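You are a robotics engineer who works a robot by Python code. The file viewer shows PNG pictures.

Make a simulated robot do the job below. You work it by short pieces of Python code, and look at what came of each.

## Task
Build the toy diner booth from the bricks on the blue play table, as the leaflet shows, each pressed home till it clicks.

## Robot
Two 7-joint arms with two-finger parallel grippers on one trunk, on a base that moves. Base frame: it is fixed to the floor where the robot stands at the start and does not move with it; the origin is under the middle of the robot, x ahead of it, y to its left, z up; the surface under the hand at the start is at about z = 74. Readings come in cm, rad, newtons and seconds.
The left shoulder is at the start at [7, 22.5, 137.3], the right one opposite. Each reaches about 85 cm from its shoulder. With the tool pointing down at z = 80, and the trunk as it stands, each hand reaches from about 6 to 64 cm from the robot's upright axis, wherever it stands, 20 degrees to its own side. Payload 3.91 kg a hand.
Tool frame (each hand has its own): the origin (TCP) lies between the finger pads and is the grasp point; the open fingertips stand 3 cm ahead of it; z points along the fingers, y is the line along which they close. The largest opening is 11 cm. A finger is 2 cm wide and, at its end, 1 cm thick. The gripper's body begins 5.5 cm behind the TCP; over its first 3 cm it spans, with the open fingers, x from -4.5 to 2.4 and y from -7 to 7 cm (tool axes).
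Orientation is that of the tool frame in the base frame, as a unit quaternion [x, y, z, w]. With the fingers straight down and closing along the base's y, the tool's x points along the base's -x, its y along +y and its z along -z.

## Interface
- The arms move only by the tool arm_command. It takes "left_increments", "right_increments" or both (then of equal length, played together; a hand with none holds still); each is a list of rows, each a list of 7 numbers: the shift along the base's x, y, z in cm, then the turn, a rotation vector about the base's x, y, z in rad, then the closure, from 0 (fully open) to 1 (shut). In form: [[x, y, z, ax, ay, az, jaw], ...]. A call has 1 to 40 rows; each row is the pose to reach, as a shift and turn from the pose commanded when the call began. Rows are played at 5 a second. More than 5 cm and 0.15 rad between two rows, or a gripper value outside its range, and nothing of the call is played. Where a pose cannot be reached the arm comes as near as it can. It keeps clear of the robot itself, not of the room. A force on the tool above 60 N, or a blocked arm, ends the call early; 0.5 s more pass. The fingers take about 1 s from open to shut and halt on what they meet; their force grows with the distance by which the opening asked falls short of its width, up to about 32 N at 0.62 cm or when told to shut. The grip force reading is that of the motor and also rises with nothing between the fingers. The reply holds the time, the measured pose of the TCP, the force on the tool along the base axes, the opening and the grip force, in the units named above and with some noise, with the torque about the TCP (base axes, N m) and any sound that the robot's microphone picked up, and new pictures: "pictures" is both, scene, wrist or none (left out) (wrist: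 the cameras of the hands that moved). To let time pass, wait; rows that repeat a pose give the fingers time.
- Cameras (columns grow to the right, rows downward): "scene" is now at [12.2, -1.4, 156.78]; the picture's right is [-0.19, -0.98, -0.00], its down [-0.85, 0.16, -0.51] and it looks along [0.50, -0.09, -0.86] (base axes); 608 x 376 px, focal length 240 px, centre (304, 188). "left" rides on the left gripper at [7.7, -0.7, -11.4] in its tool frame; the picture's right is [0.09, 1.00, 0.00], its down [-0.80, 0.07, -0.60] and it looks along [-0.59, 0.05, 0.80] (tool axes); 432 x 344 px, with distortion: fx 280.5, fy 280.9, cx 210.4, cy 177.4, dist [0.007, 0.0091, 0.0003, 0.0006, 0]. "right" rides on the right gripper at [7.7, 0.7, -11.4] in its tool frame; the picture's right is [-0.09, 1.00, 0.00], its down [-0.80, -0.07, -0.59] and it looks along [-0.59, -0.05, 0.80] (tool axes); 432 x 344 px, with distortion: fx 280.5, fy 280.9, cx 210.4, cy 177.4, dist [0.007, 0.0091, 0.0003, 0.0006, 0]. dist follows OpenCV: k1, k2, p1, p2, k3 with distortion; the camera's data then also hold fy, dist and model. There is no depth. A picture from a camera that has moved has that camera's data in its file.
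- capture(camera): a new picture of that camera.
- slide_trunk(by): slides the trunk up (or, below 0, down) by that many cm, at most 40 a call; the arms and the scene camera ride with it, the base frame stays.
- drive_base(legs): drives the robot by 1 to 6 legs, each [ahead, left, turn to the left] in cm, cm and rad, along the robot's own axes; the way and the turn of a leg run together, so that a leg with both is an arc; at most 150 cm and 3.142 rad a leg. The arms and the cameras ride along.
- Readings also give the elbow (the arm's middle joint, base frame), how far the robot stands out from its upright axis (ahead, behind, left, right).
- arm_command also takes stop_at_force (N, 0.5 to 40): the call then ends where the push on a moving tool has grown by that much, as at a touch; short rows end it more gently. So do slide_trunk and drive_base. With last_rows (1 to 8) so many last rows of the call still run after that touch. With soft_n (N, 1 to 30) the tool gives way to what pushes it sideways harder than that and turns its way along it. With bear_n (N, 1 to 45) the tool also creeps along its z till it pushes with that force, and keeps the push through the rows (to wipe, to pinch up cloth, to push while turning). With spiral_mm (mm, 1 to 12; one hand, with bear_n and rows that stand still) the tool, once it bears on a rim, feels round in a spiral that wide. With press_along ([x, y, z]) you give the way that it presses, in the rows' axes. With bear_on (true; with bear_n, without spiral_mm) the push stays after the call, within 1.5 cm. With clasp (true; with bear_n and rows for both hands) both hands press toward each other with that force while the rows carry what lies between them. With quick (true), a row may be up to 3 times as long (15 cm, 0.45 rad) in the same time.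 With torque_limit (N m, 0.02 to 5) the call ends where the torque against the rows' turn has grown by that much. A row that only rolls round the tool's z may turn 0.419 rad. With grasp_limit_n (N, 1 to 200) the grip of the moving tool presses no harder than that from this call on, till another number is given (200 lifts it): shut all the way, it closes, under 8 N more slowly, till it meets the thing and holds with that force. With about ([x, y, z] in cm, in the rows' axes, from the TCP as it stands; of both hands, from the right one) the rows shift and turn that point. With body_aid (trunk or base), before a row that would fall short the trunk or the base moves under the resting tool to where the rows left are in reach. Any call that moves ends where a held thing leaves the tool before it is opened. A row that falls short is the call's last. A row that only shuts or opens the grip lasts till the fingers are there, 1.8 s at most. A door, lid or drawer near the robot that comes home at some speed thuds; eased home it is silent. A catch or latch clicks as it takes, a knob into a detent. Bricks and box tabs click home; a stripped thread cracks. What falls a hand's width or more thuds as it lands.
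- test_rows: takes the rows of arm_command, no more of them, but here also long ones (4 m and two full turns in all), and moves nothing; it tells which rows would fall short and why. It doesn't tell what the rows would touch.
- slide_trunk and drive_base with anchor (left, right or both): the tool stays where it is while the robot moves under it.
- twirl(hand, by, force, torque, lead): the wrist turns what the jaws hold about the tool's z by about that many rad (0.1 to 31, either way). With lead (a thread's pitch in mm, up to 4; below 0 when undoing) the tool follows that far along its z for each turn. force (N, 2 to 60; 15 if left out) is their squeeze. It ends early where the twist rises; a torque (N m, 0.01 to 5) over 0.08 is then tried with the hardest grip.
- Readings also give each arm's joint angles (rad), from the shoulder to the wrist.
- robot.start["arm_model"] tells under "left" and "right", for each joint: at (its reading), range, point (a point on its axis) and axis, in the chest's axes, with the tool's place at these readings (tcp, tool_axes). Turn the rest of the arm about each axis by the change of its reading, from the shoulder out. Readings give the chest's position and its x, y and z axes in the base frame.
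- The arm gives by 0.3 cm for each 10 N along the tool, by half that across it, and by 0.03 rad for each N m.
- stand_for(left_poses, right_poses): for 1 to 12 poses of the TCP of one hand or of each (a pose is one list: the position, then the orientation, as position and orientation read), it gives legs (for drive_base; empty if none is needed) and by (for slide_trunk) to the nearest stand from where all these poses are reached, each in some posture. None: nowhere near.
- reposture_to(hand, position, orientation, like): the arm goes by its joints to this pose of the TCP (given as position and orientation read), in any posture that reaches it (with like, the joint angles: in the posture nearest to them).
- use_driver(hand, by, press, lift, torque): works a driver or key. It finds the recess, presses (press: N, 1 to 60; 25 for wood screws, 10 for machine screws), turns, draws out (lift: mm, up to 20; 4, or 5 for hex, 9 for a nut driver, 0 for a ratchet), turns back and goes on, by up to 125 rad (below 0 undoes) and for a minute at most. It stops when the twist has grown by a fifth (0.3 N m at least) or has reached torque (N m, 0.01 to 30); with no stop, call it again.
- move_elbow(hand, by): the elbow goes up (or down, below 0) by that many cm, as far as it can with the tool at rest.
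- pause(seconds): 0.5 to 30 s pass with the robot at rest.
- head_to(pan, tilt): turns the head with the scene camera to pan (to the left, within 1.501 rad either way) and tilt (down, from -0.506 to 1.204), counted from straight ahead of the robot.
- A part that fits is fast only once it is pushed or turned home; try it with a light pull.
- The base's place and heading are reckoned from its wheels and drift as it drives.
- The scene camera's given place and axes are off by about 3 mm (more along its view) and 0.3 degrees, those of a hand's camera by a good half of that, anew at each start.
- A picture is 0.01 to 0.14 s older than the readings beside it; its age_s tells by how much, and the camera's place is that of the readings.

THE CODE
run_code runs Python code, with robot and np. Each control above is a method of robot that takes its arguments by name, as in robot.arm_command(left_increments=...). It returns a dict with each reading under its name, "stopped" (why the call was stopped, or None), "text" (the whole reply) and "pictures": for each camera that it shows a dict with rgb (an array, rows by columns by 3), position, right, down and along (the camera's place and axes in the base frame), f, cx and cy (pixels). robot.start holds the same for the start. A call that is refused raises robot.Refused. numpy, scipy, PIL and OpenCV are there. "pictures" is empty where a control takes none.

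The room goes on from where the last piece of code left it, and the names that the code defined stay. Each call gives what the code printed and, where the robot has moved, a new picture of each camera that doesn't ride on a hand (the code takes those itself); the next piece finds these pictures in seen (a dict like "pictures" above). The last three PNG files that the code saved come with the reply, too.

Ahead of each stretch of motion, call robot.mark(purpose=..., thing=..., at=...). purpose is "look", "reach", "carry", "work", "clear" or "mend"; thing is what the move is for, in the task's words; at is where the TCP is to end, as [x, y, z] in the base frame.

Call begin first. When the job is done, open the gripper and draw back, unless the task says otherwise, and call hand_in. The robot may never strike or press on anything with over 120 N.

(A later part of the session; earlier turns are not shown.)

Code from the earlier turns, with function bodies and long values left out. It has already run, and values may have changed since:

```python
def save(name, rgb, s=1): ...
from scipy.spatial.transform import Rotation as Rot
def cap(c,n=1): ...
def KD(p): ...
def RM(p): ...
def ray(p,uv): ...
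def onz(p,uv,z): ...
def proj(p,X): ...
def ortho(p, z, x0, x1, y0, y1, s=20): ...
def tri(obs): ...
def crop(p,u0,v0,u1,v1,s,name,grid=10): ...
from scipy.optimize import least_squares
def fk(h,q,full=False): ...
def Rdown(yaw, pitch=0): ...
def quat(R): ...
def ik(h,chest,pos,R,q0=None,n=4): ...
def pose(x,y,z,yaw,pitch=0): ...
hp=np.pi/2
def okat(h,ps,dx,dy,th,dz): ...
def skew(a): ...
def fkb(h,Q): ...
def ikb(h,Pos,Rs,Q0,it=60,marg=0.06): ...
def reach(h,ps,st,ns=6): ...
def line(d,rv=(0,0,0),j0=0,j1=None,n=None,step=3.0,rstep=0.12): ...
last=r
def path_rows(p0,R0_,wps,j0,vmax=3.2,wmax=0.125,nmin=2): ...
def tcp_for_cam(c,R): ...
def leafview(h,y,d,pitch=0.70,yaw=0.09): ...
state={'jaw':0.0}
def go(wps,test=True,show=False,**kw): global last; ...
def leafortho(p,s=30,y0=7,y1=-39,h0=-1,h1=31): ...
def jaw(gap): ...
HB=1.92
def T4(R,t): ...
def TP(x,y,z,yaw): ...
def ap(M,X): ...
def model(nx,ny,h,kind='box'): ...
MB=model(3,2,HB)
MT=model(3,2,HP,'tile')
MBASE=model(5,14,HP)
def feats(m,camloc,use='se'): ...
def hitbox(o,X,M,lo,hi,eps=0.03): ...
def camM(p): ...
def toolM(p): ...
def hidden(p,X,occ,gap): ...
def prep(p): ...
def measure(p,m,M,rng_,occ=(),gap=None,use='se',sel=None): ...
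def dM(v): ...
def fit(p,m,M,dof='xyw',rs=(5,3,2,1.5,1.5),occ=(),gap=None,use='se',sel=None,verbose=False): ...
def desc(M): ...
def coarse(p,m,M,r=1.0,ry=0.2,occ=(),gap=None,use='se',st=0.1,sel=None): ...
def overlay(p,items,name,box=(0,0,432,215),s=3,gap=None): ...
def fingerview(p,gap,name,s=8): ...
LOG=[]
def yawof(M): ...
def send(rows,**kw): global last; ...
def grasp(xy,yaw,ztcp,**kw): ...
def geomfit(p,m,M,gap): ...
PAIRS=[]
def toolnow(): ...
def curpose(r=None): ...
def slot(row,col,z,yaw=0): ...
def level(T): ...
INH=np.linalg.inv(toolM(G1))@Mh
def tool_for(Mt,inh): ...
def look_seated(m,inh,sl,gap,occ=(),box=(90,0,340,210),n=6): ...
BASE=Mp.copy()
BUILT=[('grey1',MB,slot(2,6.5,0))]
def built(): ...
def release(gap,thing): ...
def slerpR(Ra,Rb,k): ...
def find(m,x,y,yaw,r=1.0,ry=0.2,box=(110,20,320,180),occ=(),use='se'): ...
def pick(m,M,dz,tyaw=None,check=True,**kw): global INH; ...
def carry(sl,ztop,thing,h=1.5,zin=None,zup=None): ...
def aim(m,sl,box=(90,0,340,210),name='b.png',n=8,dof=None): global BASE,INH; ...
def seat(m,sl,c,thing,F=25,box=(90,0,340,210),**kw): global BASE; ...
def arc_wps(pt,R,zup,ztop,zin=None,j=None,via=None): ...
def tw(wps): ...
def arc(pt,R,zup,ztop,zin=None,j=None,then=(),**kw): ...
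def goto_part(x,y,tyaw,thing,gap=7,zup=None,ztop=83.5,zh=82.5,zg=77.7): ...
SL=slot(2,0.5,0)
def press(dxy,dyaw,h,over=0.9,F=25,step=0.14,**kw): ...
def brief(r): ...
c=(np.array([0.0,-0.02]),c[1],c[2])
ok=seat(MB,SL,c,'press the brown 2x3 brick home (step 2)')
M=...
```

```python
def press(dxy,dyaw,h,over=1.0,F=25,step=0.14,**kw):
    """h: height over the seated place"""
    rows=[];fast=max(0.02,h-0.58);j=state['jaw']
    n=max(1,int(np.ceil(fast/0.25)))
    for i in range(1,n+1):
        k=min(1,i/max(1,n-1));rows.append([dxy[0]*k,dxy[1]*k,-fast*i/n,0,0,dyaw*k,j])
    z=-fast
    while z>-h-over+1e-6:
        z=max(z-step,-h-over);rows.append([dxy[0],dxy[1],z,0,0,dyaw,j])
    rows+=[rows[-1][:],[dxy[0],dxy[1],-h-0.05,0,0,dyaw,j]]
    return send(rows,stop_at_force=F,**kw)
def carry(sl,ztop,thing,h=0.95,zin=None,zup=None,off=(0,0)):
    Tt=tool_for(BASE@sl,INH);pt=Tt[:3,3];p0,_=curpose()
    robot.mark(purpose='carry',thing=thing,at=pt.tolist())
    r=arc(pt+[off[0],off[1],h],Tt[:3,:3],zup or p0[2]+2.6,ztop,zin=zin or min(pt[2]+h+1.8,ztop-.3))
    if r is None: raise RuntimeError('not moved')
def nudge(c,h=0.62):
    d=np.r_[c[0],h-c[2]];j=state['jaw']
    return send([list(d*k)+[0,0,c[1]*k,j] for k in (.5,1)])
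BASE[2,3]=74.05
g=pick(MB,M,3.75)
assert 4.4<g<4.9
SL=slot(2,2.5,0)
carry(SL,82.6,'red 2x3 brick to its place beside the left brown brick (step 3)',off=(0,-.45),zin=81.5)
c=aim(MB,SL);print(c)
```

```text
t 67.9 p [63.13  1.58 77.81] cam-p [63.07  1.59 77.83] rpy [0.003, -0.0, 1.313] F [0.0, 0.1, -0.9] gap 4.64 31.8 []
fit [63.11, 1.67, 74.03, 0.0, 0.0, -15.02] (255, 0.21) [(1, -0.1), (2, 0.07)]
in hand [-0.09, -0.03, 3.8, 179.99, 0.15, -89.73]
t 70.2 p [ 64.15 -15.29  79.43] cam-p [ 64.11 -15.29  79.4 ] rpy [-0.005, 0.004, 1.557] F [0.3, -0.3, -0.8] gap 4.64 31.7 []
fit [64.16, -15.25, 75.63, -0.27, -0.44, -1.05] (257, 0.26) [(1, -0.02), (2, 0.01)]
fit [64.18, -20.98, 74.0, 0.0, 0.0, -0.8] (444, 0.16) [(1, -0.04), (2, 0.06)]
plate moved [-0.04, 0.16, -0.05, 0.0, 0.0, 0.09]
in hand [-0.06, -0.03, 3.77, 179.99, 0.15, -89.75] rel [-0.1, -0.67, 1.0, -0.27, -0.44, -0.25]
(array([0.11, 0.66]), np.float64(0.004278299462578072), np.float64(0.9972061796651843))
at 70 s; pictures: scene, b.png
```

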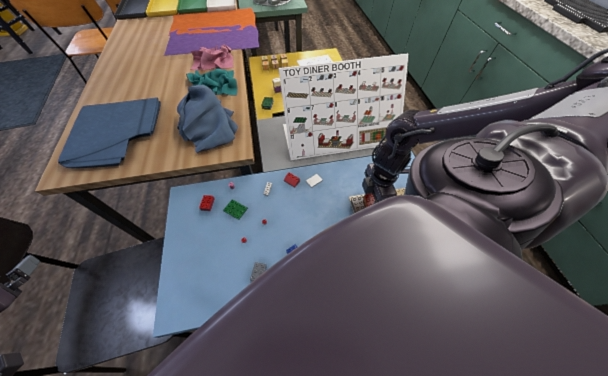

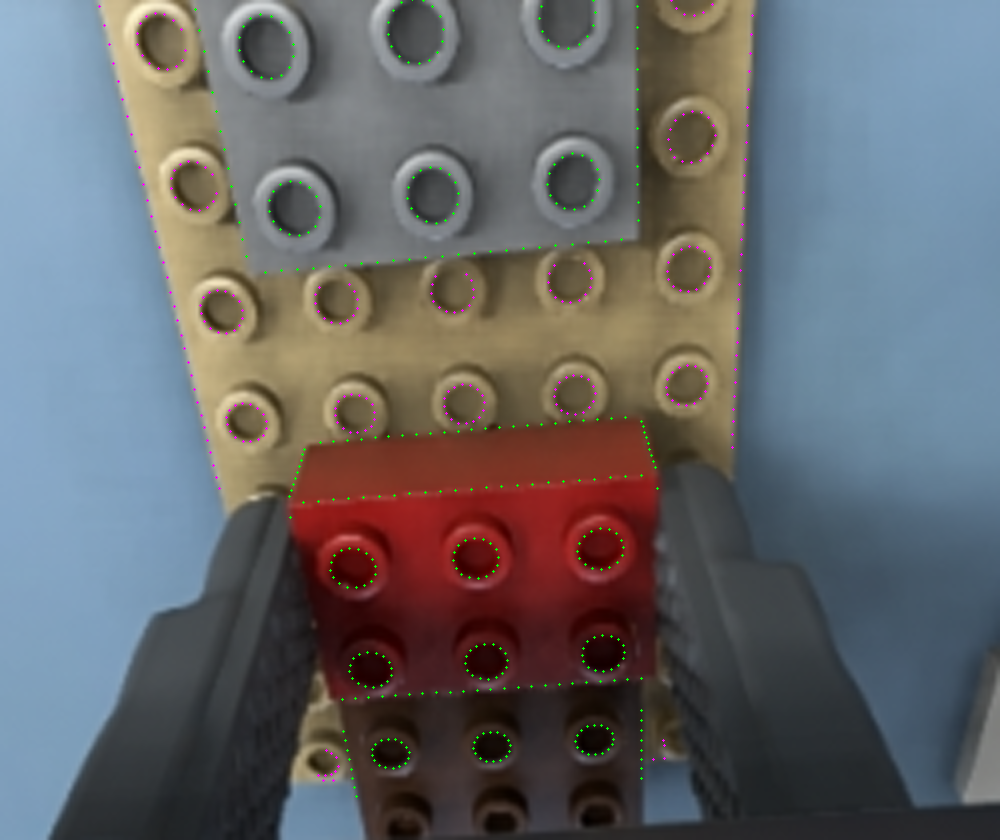

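```python
def settle(m,sl,c,thing,tol=0.12,bias=(-0.03,0),**kw):
    for i in range(2):
        if np.abs(c[0]).max()<tol and c[2]<1.3: break
        nudge(c);c=aim(m,sl);print(c)
    if np.abs(c[0]).max()>0.2: print('still off');return False
    return seat(m,sl,(c[0]+bias,c[1],c[2]),thing,**kw)
ok=settle(MB,SL,c,'press the red 2x3 brick home (step 3)')
if ok:
    BUILT.append(('redL',MB,SL))
    release(6.6,'red 2x3 brick, clicked home')
    goto_part(75.3,-24,np.radians(178),'second red 2x3 brick (step 3)',ztop=82.7)
    M=find(MB,75.3,-24,np.radians(88))
```

```text
t 70.8 p [ 64.48 -14.69  79.05] cam-p [ 64.4  -14.69  79.04] rpy [-0.007, 0.005, 1.558] F [-1.1, 0.5, 0.1] gap 4.64 31.5 []
fit [64.46, -14.63, 75.26, -0.31, -0.52, -1.03] (259, 0.26) [(1, 0.01), (2, 0.02)]
fit [64.36, -21.05, 74.02, 0.0, 0.0, -0.7] (452, 0.16) [(1, -0.09), (2, 0.09)]
plate moved [0.18, -0.07, 0.03, 0.0, 0.0, 0.1]
in hand [-0.08, -0.03, 3.79, 179.99, 0.15, -89.71] rel [0.02, 0.02, 0.6, -0.31, -0.52, -0.33]
(array([-0.02, -0.02]), np.float64(0.00578207532828845), np.float64(0.596694828082434))
t 73.3 p [ 64.38 -14.62  78.76] cam-p [ 64.37 -14.76  78.78] rpy [-0.004, 0.004, 1.565] F [1.0, 0.2, -0.6] gap 4.64 31.8 ['stopped in row 10 (right hand): the force on the tool changed by as much as was asked; the']
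no click plate moved [-0.07, -0.06, 0.04, 0.0, 0.0, 0.11] in hand [-0.08, -0.03, 3.78, 179.99, 0.15, -89.74] rel [0.01, 0.03, 0.3, -0.23, -0.4, 0.05]
at 73 s; pictures: scene, b.png, c.png
```

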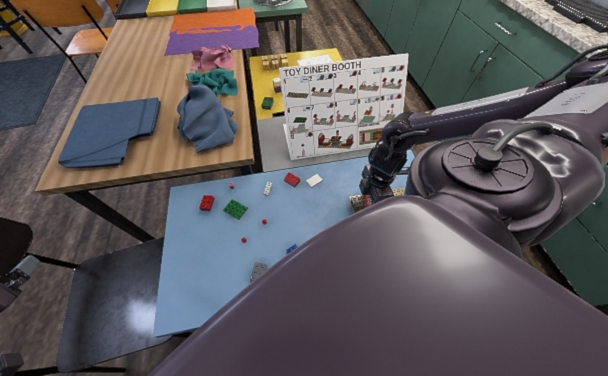

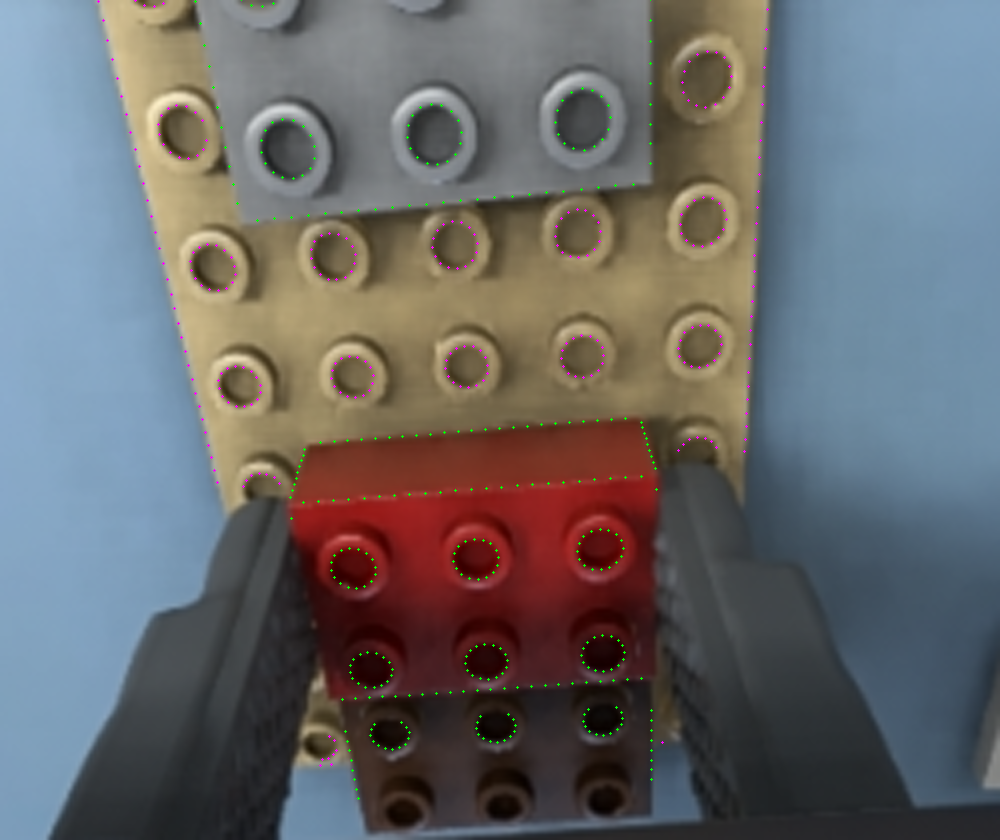

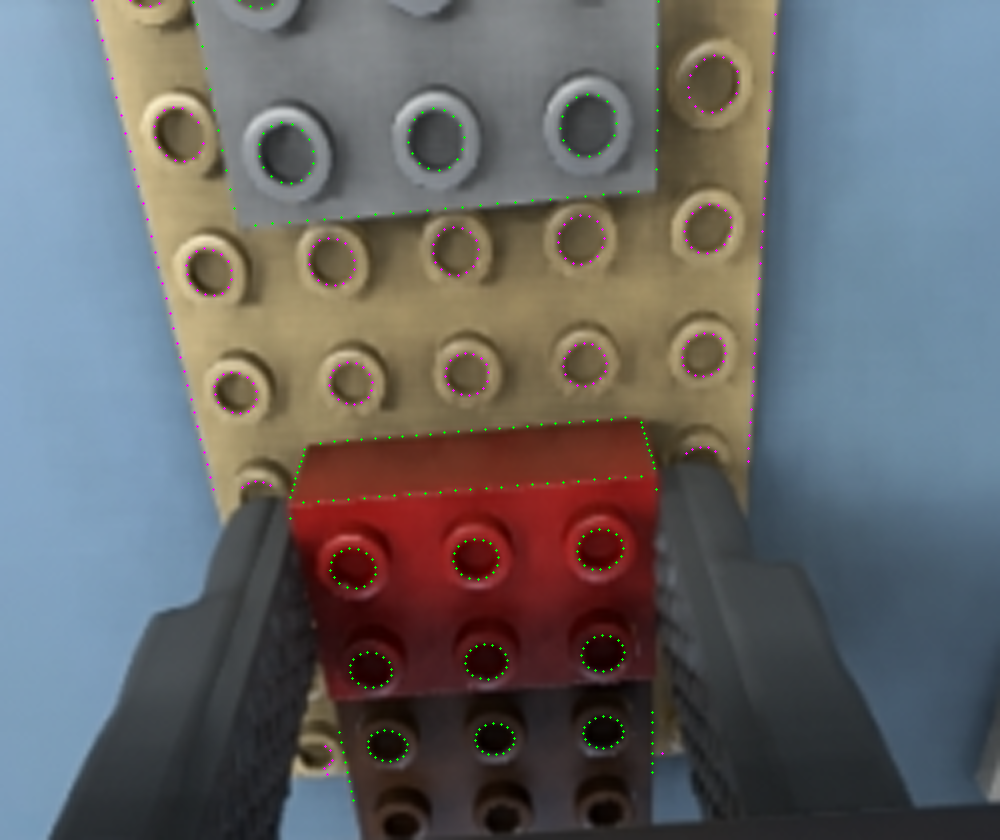

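```python
ok=seat(MB,SL,(np.array([-0.02,0.0]),0,0.30),'press the red 2x3 brick home (step 3)',F=36,over=1.3)
if ok:
    BUILT.append(('redL',MB,SL))
    release(6.6,'red 2x3 brick, clicked home')
    goto_part(75.3,-24,np.radians(178),'second red 2x3 brick (step 3)',ztop=82.7)
    M=find(MB,75.3,-24,np.radians(88))
```

```text
t 77.4 p [ 64.22 -14.6   78.46] cam-p [ 64.17 -14.54  78.53] rpy [-0.01, 0.0, 1.568] F [0.4, -0.8, 0.2] gap 4.66 31.9 ['heard: click']
CLICK plate moved [-0.13, -0.1, 0.11, 0.0, 0.0, 0.35] in hand [-0.1, -0.04, 3.8, 179.99, 0.15, -89.71] rel [0.04, 0.37, -0.08, 0.0, -0.69, -0.22]
t 78.4 p [ 64.22 -14.62  78.46] cam-p [ 64.18 -14.55  78.52] rpy [-0.008, -0.001, 1.568] F [0.3, -0.8, 0.0] gap 6.64 0.0 []
t 82.5 p [ 75.44 -24.2   82.23] cam-p [ 75.34 -24.22  82.23] rpy [-0.003, -0.001, 3.104] F [0.6, -0.2, 0.6] gap 7.05 0.0 []
[1.185, 1.796, -1.784, 1.604, -0.977, 0.066, -1.105]
fit [75.5, -24.01, 74.03, 0.0, 0.0, 86.13] (299, 0.24) [(1, 0.03), (2, 0.18)]
fit [75.42, -23.99, 73.84, 0.0, 0.0, 86.0] (299, 0.14) [(1, -0.03), (2, 0.15)]
at 83 s; pictures: scene, a.png
```

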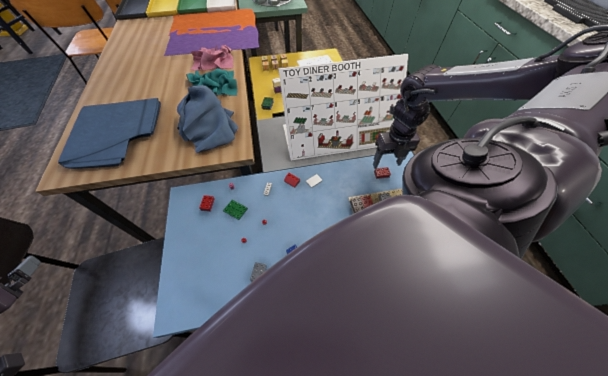

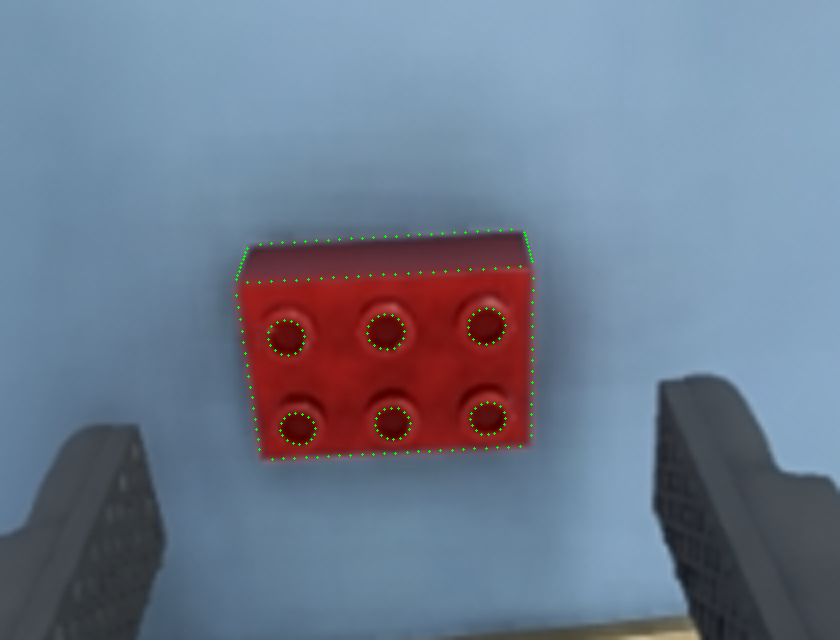

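```python
def fitbase(p,occ,g,r=0.5,verbose=False):
    best=None
    for dz in (-.15,0,.15):
        M0=BASE.copy();M0[2,3]=74.05+dz
        M0=coarse(p,MBASE,M0,r=r,ry=0,occ=occ,gap=g,st=0.07)
        M1=fit(p,MBASE,M0,'xyzw',rs=(3,2,1.5,1.5),occ=occ,gap=g);sc=(np.abs(fit.res)<.4).sum()
        if best is None or sc>best[0]: best=(sc,M1,fit.q)
    if verbose: print('base',desc(best[1]),best[0],best[2])
    fitbase.q=best[2];return best[1]
Mp=fitbase(seat.p,built(),4.66,verbose=True)
print(desc(np.linalg.inv(Mp@SL)@seat.Mh));BASE=Mp
overlay(seat.p,[(MBASE,Mp)]+built(),'c.png',(90,0,340,210),4,gap=4.66)
```

```text
base [64.17, -20.89, 74.16, 0.0, 0.0, -0.26] 388 (442, 0.15)
[0.04, 0.05, -0.06, 0.0, -0.69, -0.2]
at 83 s; pictures: c.png
```

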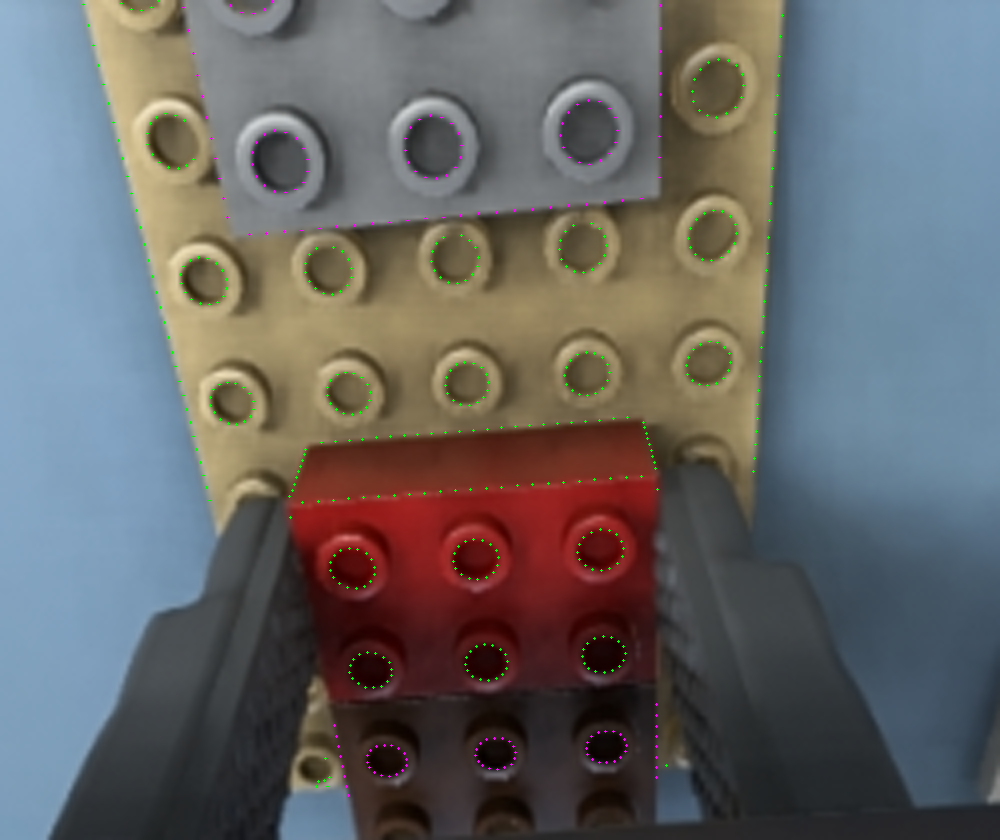

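```python
def fitasm(p,M,occ,g,rs=(3,2,1.5,1.5),dof='xyzw'):
    parts=[(MBASE,np.eye(4))]+[(m,s) for n,m,s in BUILT];idx=['xyzuvw'.index(c) for c in dof]
    for r_ in rs:
        Pn=[];UV=[];N=[];W=[]
        for k,(m,s) in enumerate(parts):
            oc=list(occ)+[(m2,M@s2) for j,(m2,s2) in enumerate(parts) if j!=k and j>0]
            d=measure(p,m,M@s,r_,oc,g)
            if d is None or len(d['P'])==0: continue
            Pn.append(ap(s,d['P']));UV.append(d['uv']);N.append(d['n']);W.append(d['w'])
        Pn,UV,N,W=[np.concatenate(a) for a in (Pn,UV,N,W)]
        def f(x):
            v=np.zeros(6);v[idx]=x;return ((proj(p,ap(M@dM(v),Pn))-UV)*N).sum(1)*W
        s_=least_squares(f,np.zeros(len(idx)),loss='cauchy',f_scale=max(.3,r_/5),x_scale=[1 if i<3 else .1 for i in idx])
        v=np.zeros(6);v[idx]=s_.x;M=M@dM(v)
    res=s_.fun/W;return M,int((np.abs(res)<.4).sum()),(len(res),round(float(np.median(np.abs(res))),2))
def fitbase(p,held,g,verbose=True):
    best=None
    starts=[]
    M0=BASE.copy();M0[2,3]=74.05
    for dx,dy in [(0,0),(.25,0),(-.25,0),(0,.25),(0,-.25)]:
        M1=M0.copy();M1[:2,3]+=[dx,dy];starts.append(M1)
    for M1 in starts:
        M1,sc,q=fitasm(p,M1,held,g,rs=(4,3,2,1.5,1.5))
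        if best is None or sc>best[0]: best=(sc,M1,q)
        if q[1]<0.19 and sc>.75*q[0]: break
    if verbose: print('base',desc(best[1]),best[0],best[2])
    return best[1]
def aim(m,sl,box=(90,0,340,210),name='b.png',n=8,dof=None,use='se'):
    global BASE,INH
    p=cap('right',n);T=toolM(p);g=last['right_finger_gap']
    Mh=fit(p,m,T@INH,dof or ('xyz' if m['kind']=='round' else 'xyzw'),rs=(3,2,1.5,1.5),gap=g,use=use);q=fit.q
    Mp=fitbase(p,[(m,Mh)],g);BASE=Mp
    INH=np.linalg.inv(T)@Mh;Mt=Mp@sl
    print('in hand',desc(INH),q,'rel',desc(np.linalg.inv(Mt)@Mh))
    overlay(p,[(m,Mh),(MBASE,Mp)]+built(),name,box,4,gap=g);aim.p=p;aim.Mh=Mh
    dy=(yawof(Mt)-yawof(Mh)+np.pi)%(2*np.pi)-np.pi
    return (Mt[:2,3]-Mh[:2,3]),(0 if m['kind']=='round' else float(dy)),float(Mh[2,3]-Mt[2,3])
def seat(m,sl,c,thing,F=36,over=1.15,box=(90,0,340,210),**kw):
    global BASE
    robot.mark(purpose='work',thing=thing,at=(curpose()[0]+[c[0][0],c[0][1],-c[2]]).tolist())
    r=press(c[0],c[1],c[2],F=F,over=over,**kw)
    click='click' in r['text']
    p=cap('right',6);T=toolM(p);g=r['right_finger_gap']
    Mh=fit(p,m,T@INH,'xyz' if m['kind']=='round' else 'xyzw',rs=(4,3,2,1.5,1.5),gap=g)
    Mp=fitbase(p,[(m,Mh)],g)
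    rel=np.linalg.inv(Mp@sl)@Mh
    print('CLICK' if click else 'no click','in hand',desc(np.linalg.inv(T)@Mh),'rel',desc(rel))
    BASE=Mp;seat.p=p;seat.Mh=Mh;seat.rel=rel
    ok=click and abs(rel[2,3])<0.17 and np.abs(rel[:2,3]).max()<0.2
    if not ok: overlay(p,[(m,Mh),(MBASE,Mp)]+built(),'c.png',box,4,gap=g)
    return ok
M=TP(75.44,-24.0,74.0,np.radians(86.05))
g=pick(MB,M,3.65)
assert 4.4<g<4.9
SL=slot(2,10.5,0);BASE[2,3]=74.05
carry(SL,82.6,'red 2x3 brick to its place beside the right brown brick (step 3)',off=(0,.45),zin=81.5)
c=aim(MB,SL);print(c)
```

```text
t 85.0 p [ 75.36 -24.05  77.68] cam-p [ 75.49 -23.88  77.84] rpy [0.001, -0.004, 3.072] F [0.0, 0.4, 0.9] gap 4.65 31.8 []
fit [75.53, -23.87, 74.0, 0.0, 0.0, 85.89] (255, 0.23) [(1, -0.01), (2, 0.03)]
in hand [0.05, -0.02, 3.84, 179.77, 0.05, -89.9]
t 89.3 p [ 64.1  -26.82  79.4 ] cam-p [ 64.11 -26.78  79.5 ] rpy [0.008, 0.001, 1.57] F [-1.1, 0.1, -0.6] gap 4.65 32.0 []
base [64.22, -20.84, 74.05, 0.0, 0.0, -0.25] 508 (663, 0.21)
in hand [0.08, -0.02, 3.81, 179.77, 0.05, -89.91] (260, 0.26) rel [-0.1, 0.38, 1.0, -0.26, 0.4, 0.09]
(array([ 0.1 , -0.38]), -0.0015370468104753954, 0.9962689063029586)
at 89 s; pictures: scene, b.png
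```

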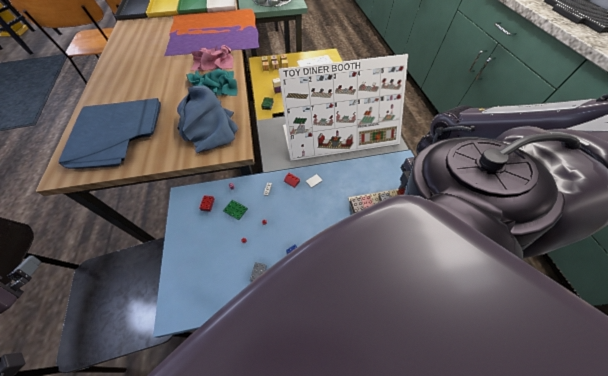

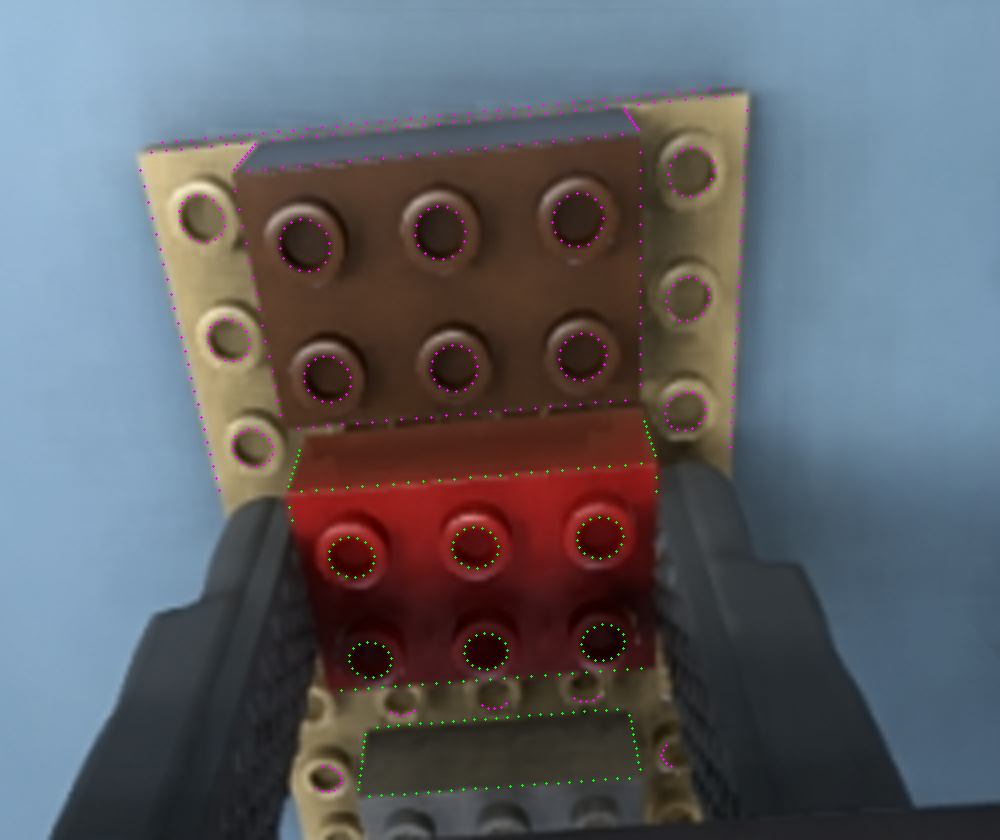

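```python
ok=settle(MB,SL,c,'press the red 2x3 brick home (step 3)')
if ok:
    BUILT.append(('redR',MB,SL))
    release(6.6,'red 2x3 brick, clicked home')
    goto_part(53.1,-9.4,np.radians(89),'white 2x3 tile (step 4)',ztop=82.7,zh=80.7,zg=77.1)
    M=find(MT,53.1,-9.4,np.radians(-1))
```

```text
t 89.9 p [ 64.27 -27.25  79.26] cam-p [ 64.27 -27.29  79.22] rpy [0.008, 0.002, 1.569] F [-0.5, 0.4, 0.6] gap 4.65 31.6 []
base [64.32, -20.99, 74.07, 0.0, 0.0, -0.28] 534 (661, 0.21)
in hand [0.1, -0.02, 3.79, 179.77, 0.05, -89.9] (236, 0.19) rel [-0.03, -0.0, 0.72, -0.37, 0.41, 0.09]
(array([0.03, 0.  ]), -0.0015013423860743558, 0.7213134315344831)
t 93.8 p [ 64.35 -27.29  78.53] cam-p [ 64.41 -27.17  78.42] rpy [0.002, 0.003, 1.57] F [-0.6, -0.1, 3.2] gap 4.65 32.0 ['heard: click']
base [64.44, -20.85, 73.99, 0.0, 0.0, -0.17] 493 (628, 0.21)
CLICK in hand [0.09, -0.02, 3.78, 179.77, 0.05, -89.9] rel [0.0, -0.03, 0.02, -0.42, 0.08, 0.01]
t 94.5 p [ 64.44 -27.23  78.35] cam-p [ 64.28 -27.21  78.35] rpy [0.005, 0.005, 1.569] F [0.0, -0.6, -0.5] gap 6.65 0.0 []
t 96.9 p [52.98 -9.47 80.76] cam-p [53.09 -9.41 80.89] rpy [0.001, 0.002, 1.549] F [0.1, 0.1, 0.8] gap 7.07 0.1 []
[1.335, 1.953, -2.246, 2.393, -0.81, -0.538, 0.819]
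fit [53.5, -9.61, 74.03, 0.0, 0.0, -3.42] (95, 0.26) []
fit [53.5, -9.68, 74.19, 0.0, 0.0, -3.3] (99, 0.1) []
at 97 s; pictures: scene, b.png, a.png
```

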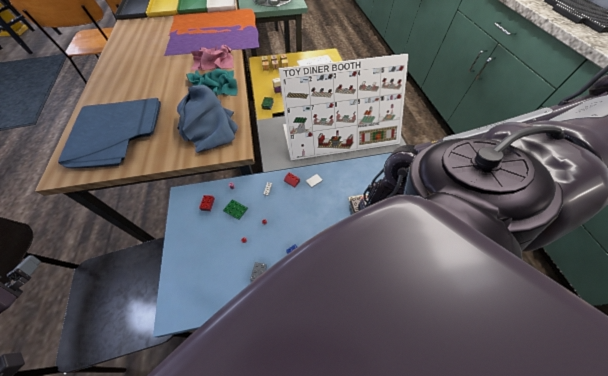

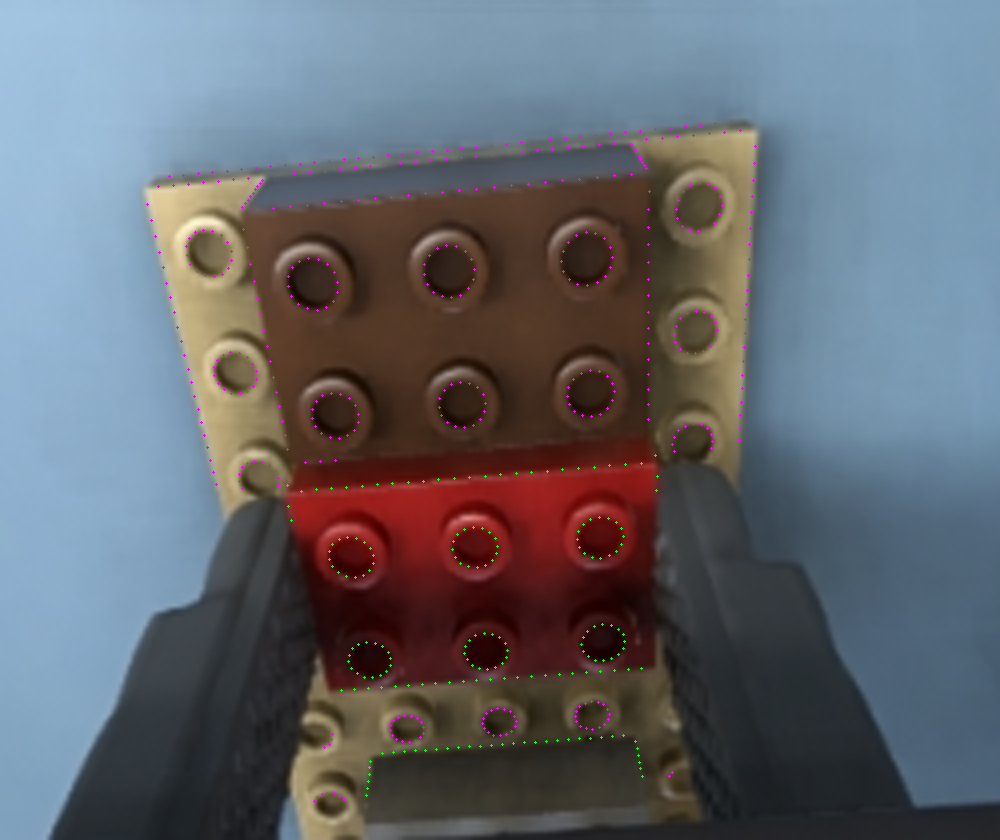

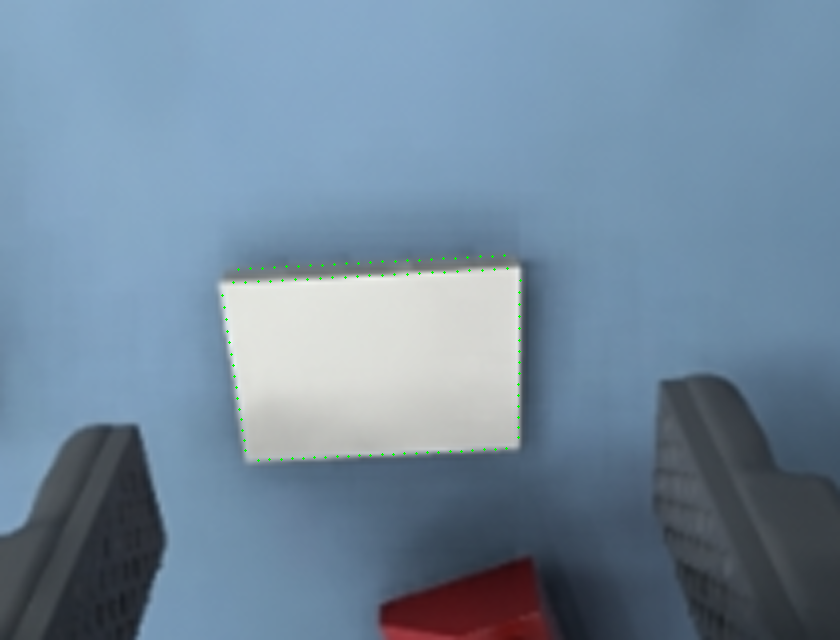

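```python
def grasp_low(xy,yaw,ztouch=77.03,up=0.06,**kw):
    p0,Rc=curpose();R=Rdown(yaw)
    rows=path_rows(p0,Rc,[((xy[0],xy[1],ztouch+1.6),R,None),((xy[0],xy[1],ztouch+.35),R,None)],state['jaw'],vmax=1.2)
    b=rows[-1]
    for k in range(1,9): rows.append([b[0],b[1],b[2]-.1*k]+b[3:])
    e=rows[-1];rows+=[[e[0],e[1],e[2]+up]+e[3:],[e[0],e[1],e[2]+up]+e[3:6]+[1.0]]
    tx=robot.test_rows(right_increments=rows)['text']
    if not tx.startswith('every'): print('NOT MOVED',tx); return None
    return send(rows,stop_at_force=2.5,last_rows=2,**kw)
def pick_low(m,M,tyaw=None,**kw):
    global INH
    if tyaw is None: tyaw=yawof(M)+hp
    r=grasp_low(M[:2,3],tyaw,**kw)
    if r is None: raise RuntimeError('not moved')
    p=cap('right',6);T=toolM(p);g=r['right_finger_gap']
    M=M.copy();M[:2,3]=T[:2,3];M[2,3]=T[2,3]-3.08
    M=coarse(p,m,M,r=.4,ry=0,gap=g,st=.05)
    Mh=fit(p,m,M,'xy' if m['kind']=='round' else 'xyw',rs=(3,2,1.5,1.5),gap=g,verbose=True)
    fit(p,m,Mh,'xyz' if m['kind']=='round' else 'xyzw',rs=(1.5,1.5),gap=g,verbose=True)
    INH=np.linalg.inv(T)@Mh;print('in hand',desc(INH));pick.p=p;pick.M=Mh
    overlay(p,[(m,Mh)],'a.png',(130,70,290,190),6,gap=g)
    return g
M[:2,3]=[53.5,-9.65]
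g=pick_low(MT,M);print(last['text'][-400:])
```

```text
t 101.4 p [53.44 -9.55 77.11] cam-p [53.6  -9.57 77.16] rpy [0.003, -0.0, 1.515] F [-0.6, -0.2, 3.1] gap 4.69 32.4 ['a touch in row 9; it went on from row 14']
fit [53.61, -9.66, 74.08, 0.0, 0.0, -3.59] (73, 0.24) []
fit [53.6, -9.72, 74.18, 0.0, 0.0, -3.48] (73, 0.14) []
in hand [0.09, -0.03, 3.08, 180.0, 0.18, -89.62]
 -30.57, 124.0]
right joints allow a turn about the tool's z of: [2.269, -3.84]
a touch in row 9; it went on from row 14
trunk travel left (down, up): [-72.7, 21.3]
robot x, y, heading: [20.16, 11.0, 0.6]
stands out: [57.0, 26.5, 35.6, 59.4]
chest position: [20.59, 10.78, 123.15]
chest axes: [[0.8213, 0.5706, -0.0017], [-0.5706, 0.8213, 0.001], [0.002, 0.0002, 1.0]]
head pan, tilt: [-0.799, 0.998]
at 101 s; pictures: scene, a.png
```

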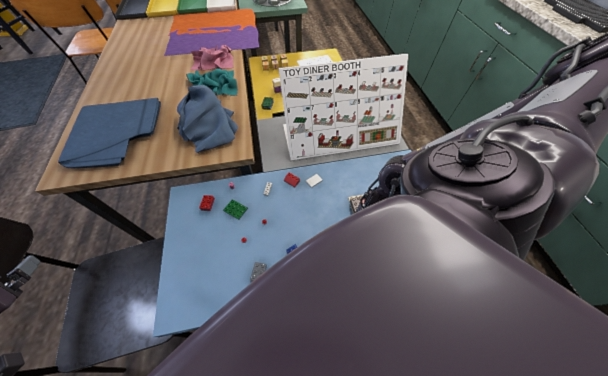

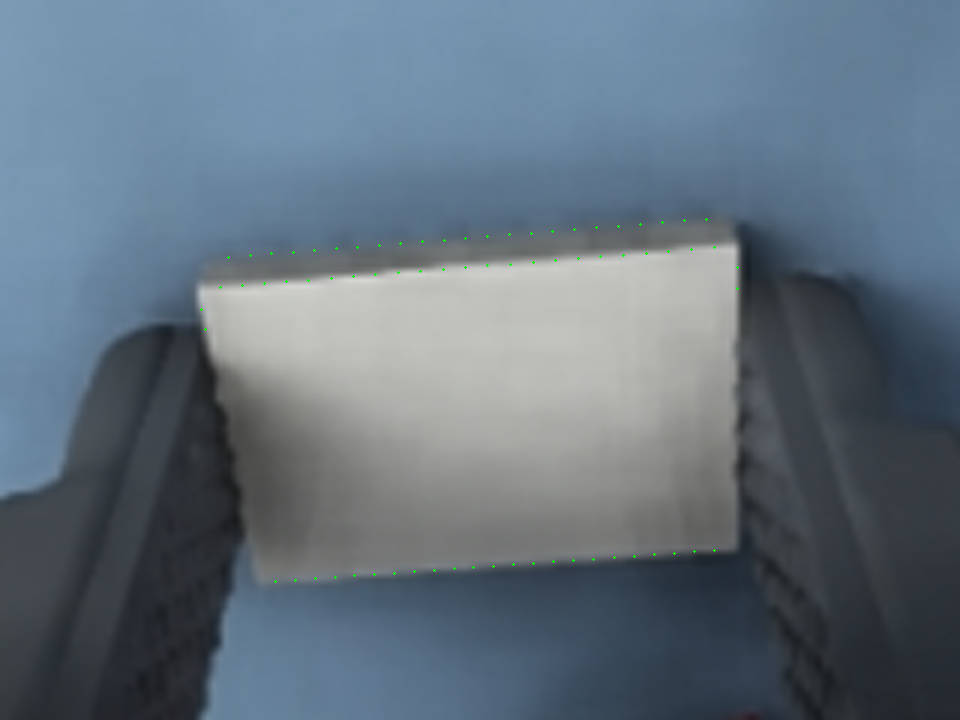

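```python
ZT=74.07
def set_inh(m,p,z,y=-0.02,g=4.7,dof='yw'):
    global INH
    T=toolM(p);I=INH.copy();I[1,3]=y;I[2,3]=z
    INH=np.linalg.inv(T)@fit(p,m,T@I,dof,rs=(2,1.5,1.5),gap=g);print('in hand',desc(INH),fit.q)
set_inh(MT,pick.p,3.04)
SL=slot(2,2.5,HB);BASE[2,3]=74.06
carry(SL,82.4,'white tile onto the left red brick (step 4)',zup=80.6)
c=aim(MT,SL,dof='yw');print(c)
```

```text
in hand [0.11, -0.02, 3.04, 180.0, 0.18, -89.72] (73, 0.18)
t 103.4 p [ 64.23 -14.46  80.61] cam-p [ 64.35 -14.3   80.63] rpy [-0.007, -0.003, 1.57] F [0.1, 0.7, -0.1] gap 4.69 31.8 []
base [64.45, -20.8, 74.06, 0.0, 0.0, -0.21] 709 (843, 0.19)
in hand [0.12, -0.02, 3.04, 180.0, 0.18, -89.8] (73, 0.16) rel [-0.08, -0.01, 0.97, 0.18, -0.61, -0.04]
(array([0.08, 0.01]), 0.0006117568166286169, 0.9699949589463301)
at 103 s; pictures: scene, b.png
```

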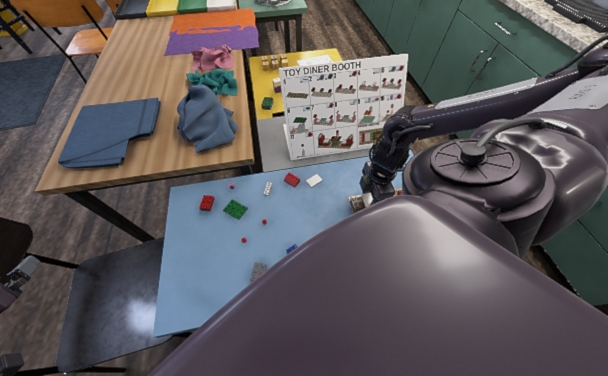

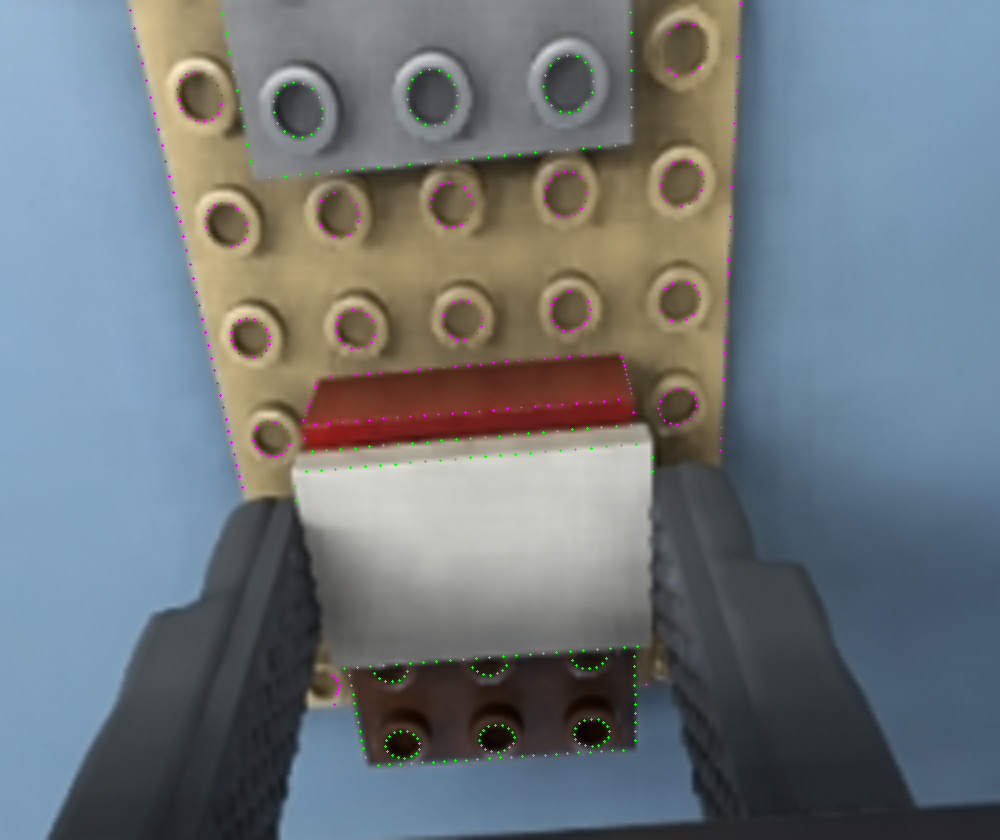

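```python
def seat(m,sl,c,thing,F=36,over=1.15,box=(90,0,340,210),dof=None,use='se',**kw):
    global BASE
    robot.mark(purpose='work',thing=thing,at=(curpose()[0]+[c[0][0],c[0][1],-c[2]]).tolist())
    r=press(c[0],c[1],c[2],F=F,over=over,**kw)
    click='click' in r['text']
    p=cap('right',6);T=toolM(p);g=r['right_finger_gap']
    Mh=fit(p,m,T@INH,dof or ('xyz' if m['kind']=='round' else 'xyzw'),rs=(4,3,2,1.5,1.5),gap=g,use=use)
    Mp=fitbase(p,[(m,Mh)],g)
    rel=np.linalg.inv(Mp@sl)@Mh
    print('CLICK' if click else 'no click','in hand',desc(np.linalg.inv(T)@Mh),'rel',desc(rel))
    BASE=Mp;seat.p=p;seat.Mh=Mh;seat.rel=rel
    ok=click and abs(rel[2,3])<0.17 and np.abs(rel[:2,3]).max()<0.2
    if not ok: overlay(p,[(m,Mh),(MBASE,Mp)]+built(),'c.png',box,4,gap=g)
    return ok
ok=seat(MT,SL,(c[0]+[-.04,0],c[1],c[2]),'press the white tile home (step 4)',dof='yw')
if ok:
    BUILT.append(('tileL',MT,SL))
    release(6.6,'white tile, clicked home')
    goto_part(77.3,0,np.radians(25),'second white 2x3 tile (step 4)',zup=81.5,ztop=82.5,zh=80.9,zg=77.1)
    M=find(MT,77.3,0,np.radians(-65))
```

```text
t 107.5 p [ 64.35 -14.41  79.52] cam-p [ 64.35 -14.47  79.51] rpy [-0.009, -0.0, 1.572] F [0.2, 0.4, 0.9] gap 4.69 32.0 ['heard: click']
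base [64.38, -20.97, 73.93, 0.0, 0.0, -0.02] 715 (845, 0.18)
CLICK in hand [0.1, -0.02, 3.04, 180.0, 0.18, -89.66] rel [0.02, 0.01, -0.02, 0.02, -0.69, -0.28]
t 108.3 p [ 64.33 -14.45  79.47] cam-p [ 64.23 -14.51  79.63] rpy [-0.004, -0.0, 1.571] F [-0.7, -0.1, -0.4] gap 6.57 0.0 []
t 111.2 p [77.52  0.05 80.83] cam-p [77.6   0.1  80.93] rpy [-0.003, 0.002, 0.438] F [0.4, -0.7, -0.5] gap 6.87 0.1 []
[1.325, 1.286, -1.796, 1.674, -1.119, -0.117, 2.112]
fit [76.95, -0.18, 74.07, 0.0, 0.0, -64.26] (94, 0.19) []
fit [76.91, -0.2, 74.2, 0.0, 0.0, -64.33] (96, 0.1) []
at 111 s; pictures: scene, a.png
```

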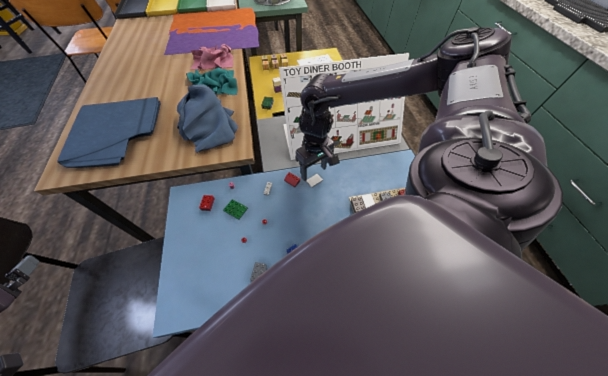

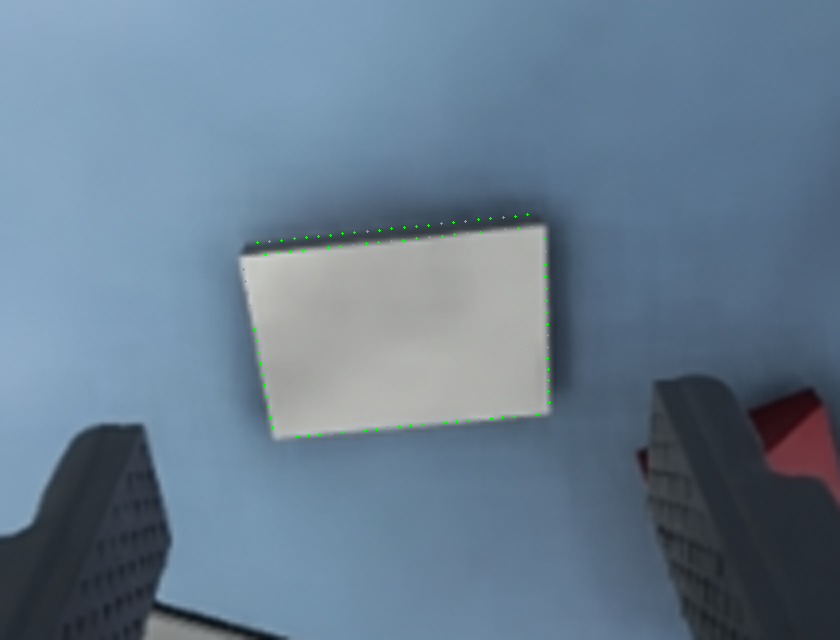

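```python
M[:2,3]=[76.93,-0.19]
pp=LOG[-1][0];cs=onz(pp,[[270,133.7],[313.7,117.5]],74.07);loc=ap(np.linalg.inv(M),cs);print(cs,loc)
assert np.abs(loc[:,1]).min()>1.4
g=pick_low(MT,M,ztouch=77.1,up=0.12)
assert 4.4<g<4.9
set_inh(MT,pick.p,3.08)
SL=slot(2,10.5,HB);BASE[2,3]=74.06
carry(SL,82.4,'white tile onto the right red brick (step 4)',zup=80.2)
c=aim(MT,SL,dof='yw');print(c)
```

```text
[[77.8   4.75 74.07]
 [75.64  7.02 74.07]] [[-4.07  2.93  0.  ]
 [-7.06  1.97  0.  ]]
t 115.7 p [76.82 -0.24 77.08] cam-p [76.82 -0.21 77.34] rpy [0.004, -0.003, 0.446] F [-0.1, 1.0, -0.1] gap 4.66 32.0 ['a touch in row 10; it went on from row 14']
fit [76.91, -0.16, 74.26, 0.0, 0.0, -64.31] (69, 0.18) []
fit [76.89, -0.17, 74.32, 0.0, 0.0, -64.34] (69, 0.13) []
in hand [-0.09, -0.01, 3.08, 179.81, 0.24, -90.11]
in hand [-0.09, -0.02, 3.08, 179.81, 0.24, -90.08] (70, 0.18)
t 119.0 p [ 64.31 -27.44  80.49] cam-p [ 64.44 -27.37  80.5 ] rpy [-0.004, 0.001, 1.571] F [0.1, 0.0, -0.5] gap 4.66 31.7 []
base [64.35, -20.94, 74.05, 0.0, 0.0, -0.03] 575 (729, 0.2)
in hand [-0.1, -0.02, 3.08, 179.81, 0.24, -89.95] (69, 0.17) rel [0.13, 0.06, 0.81, -0.27, -0.49, -0.02]
(array([-0.13, -0.06]), 0.0004043375909916769, 0.8098523142108576)
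at 119 s; pictures: scene, a.png, b.png
```

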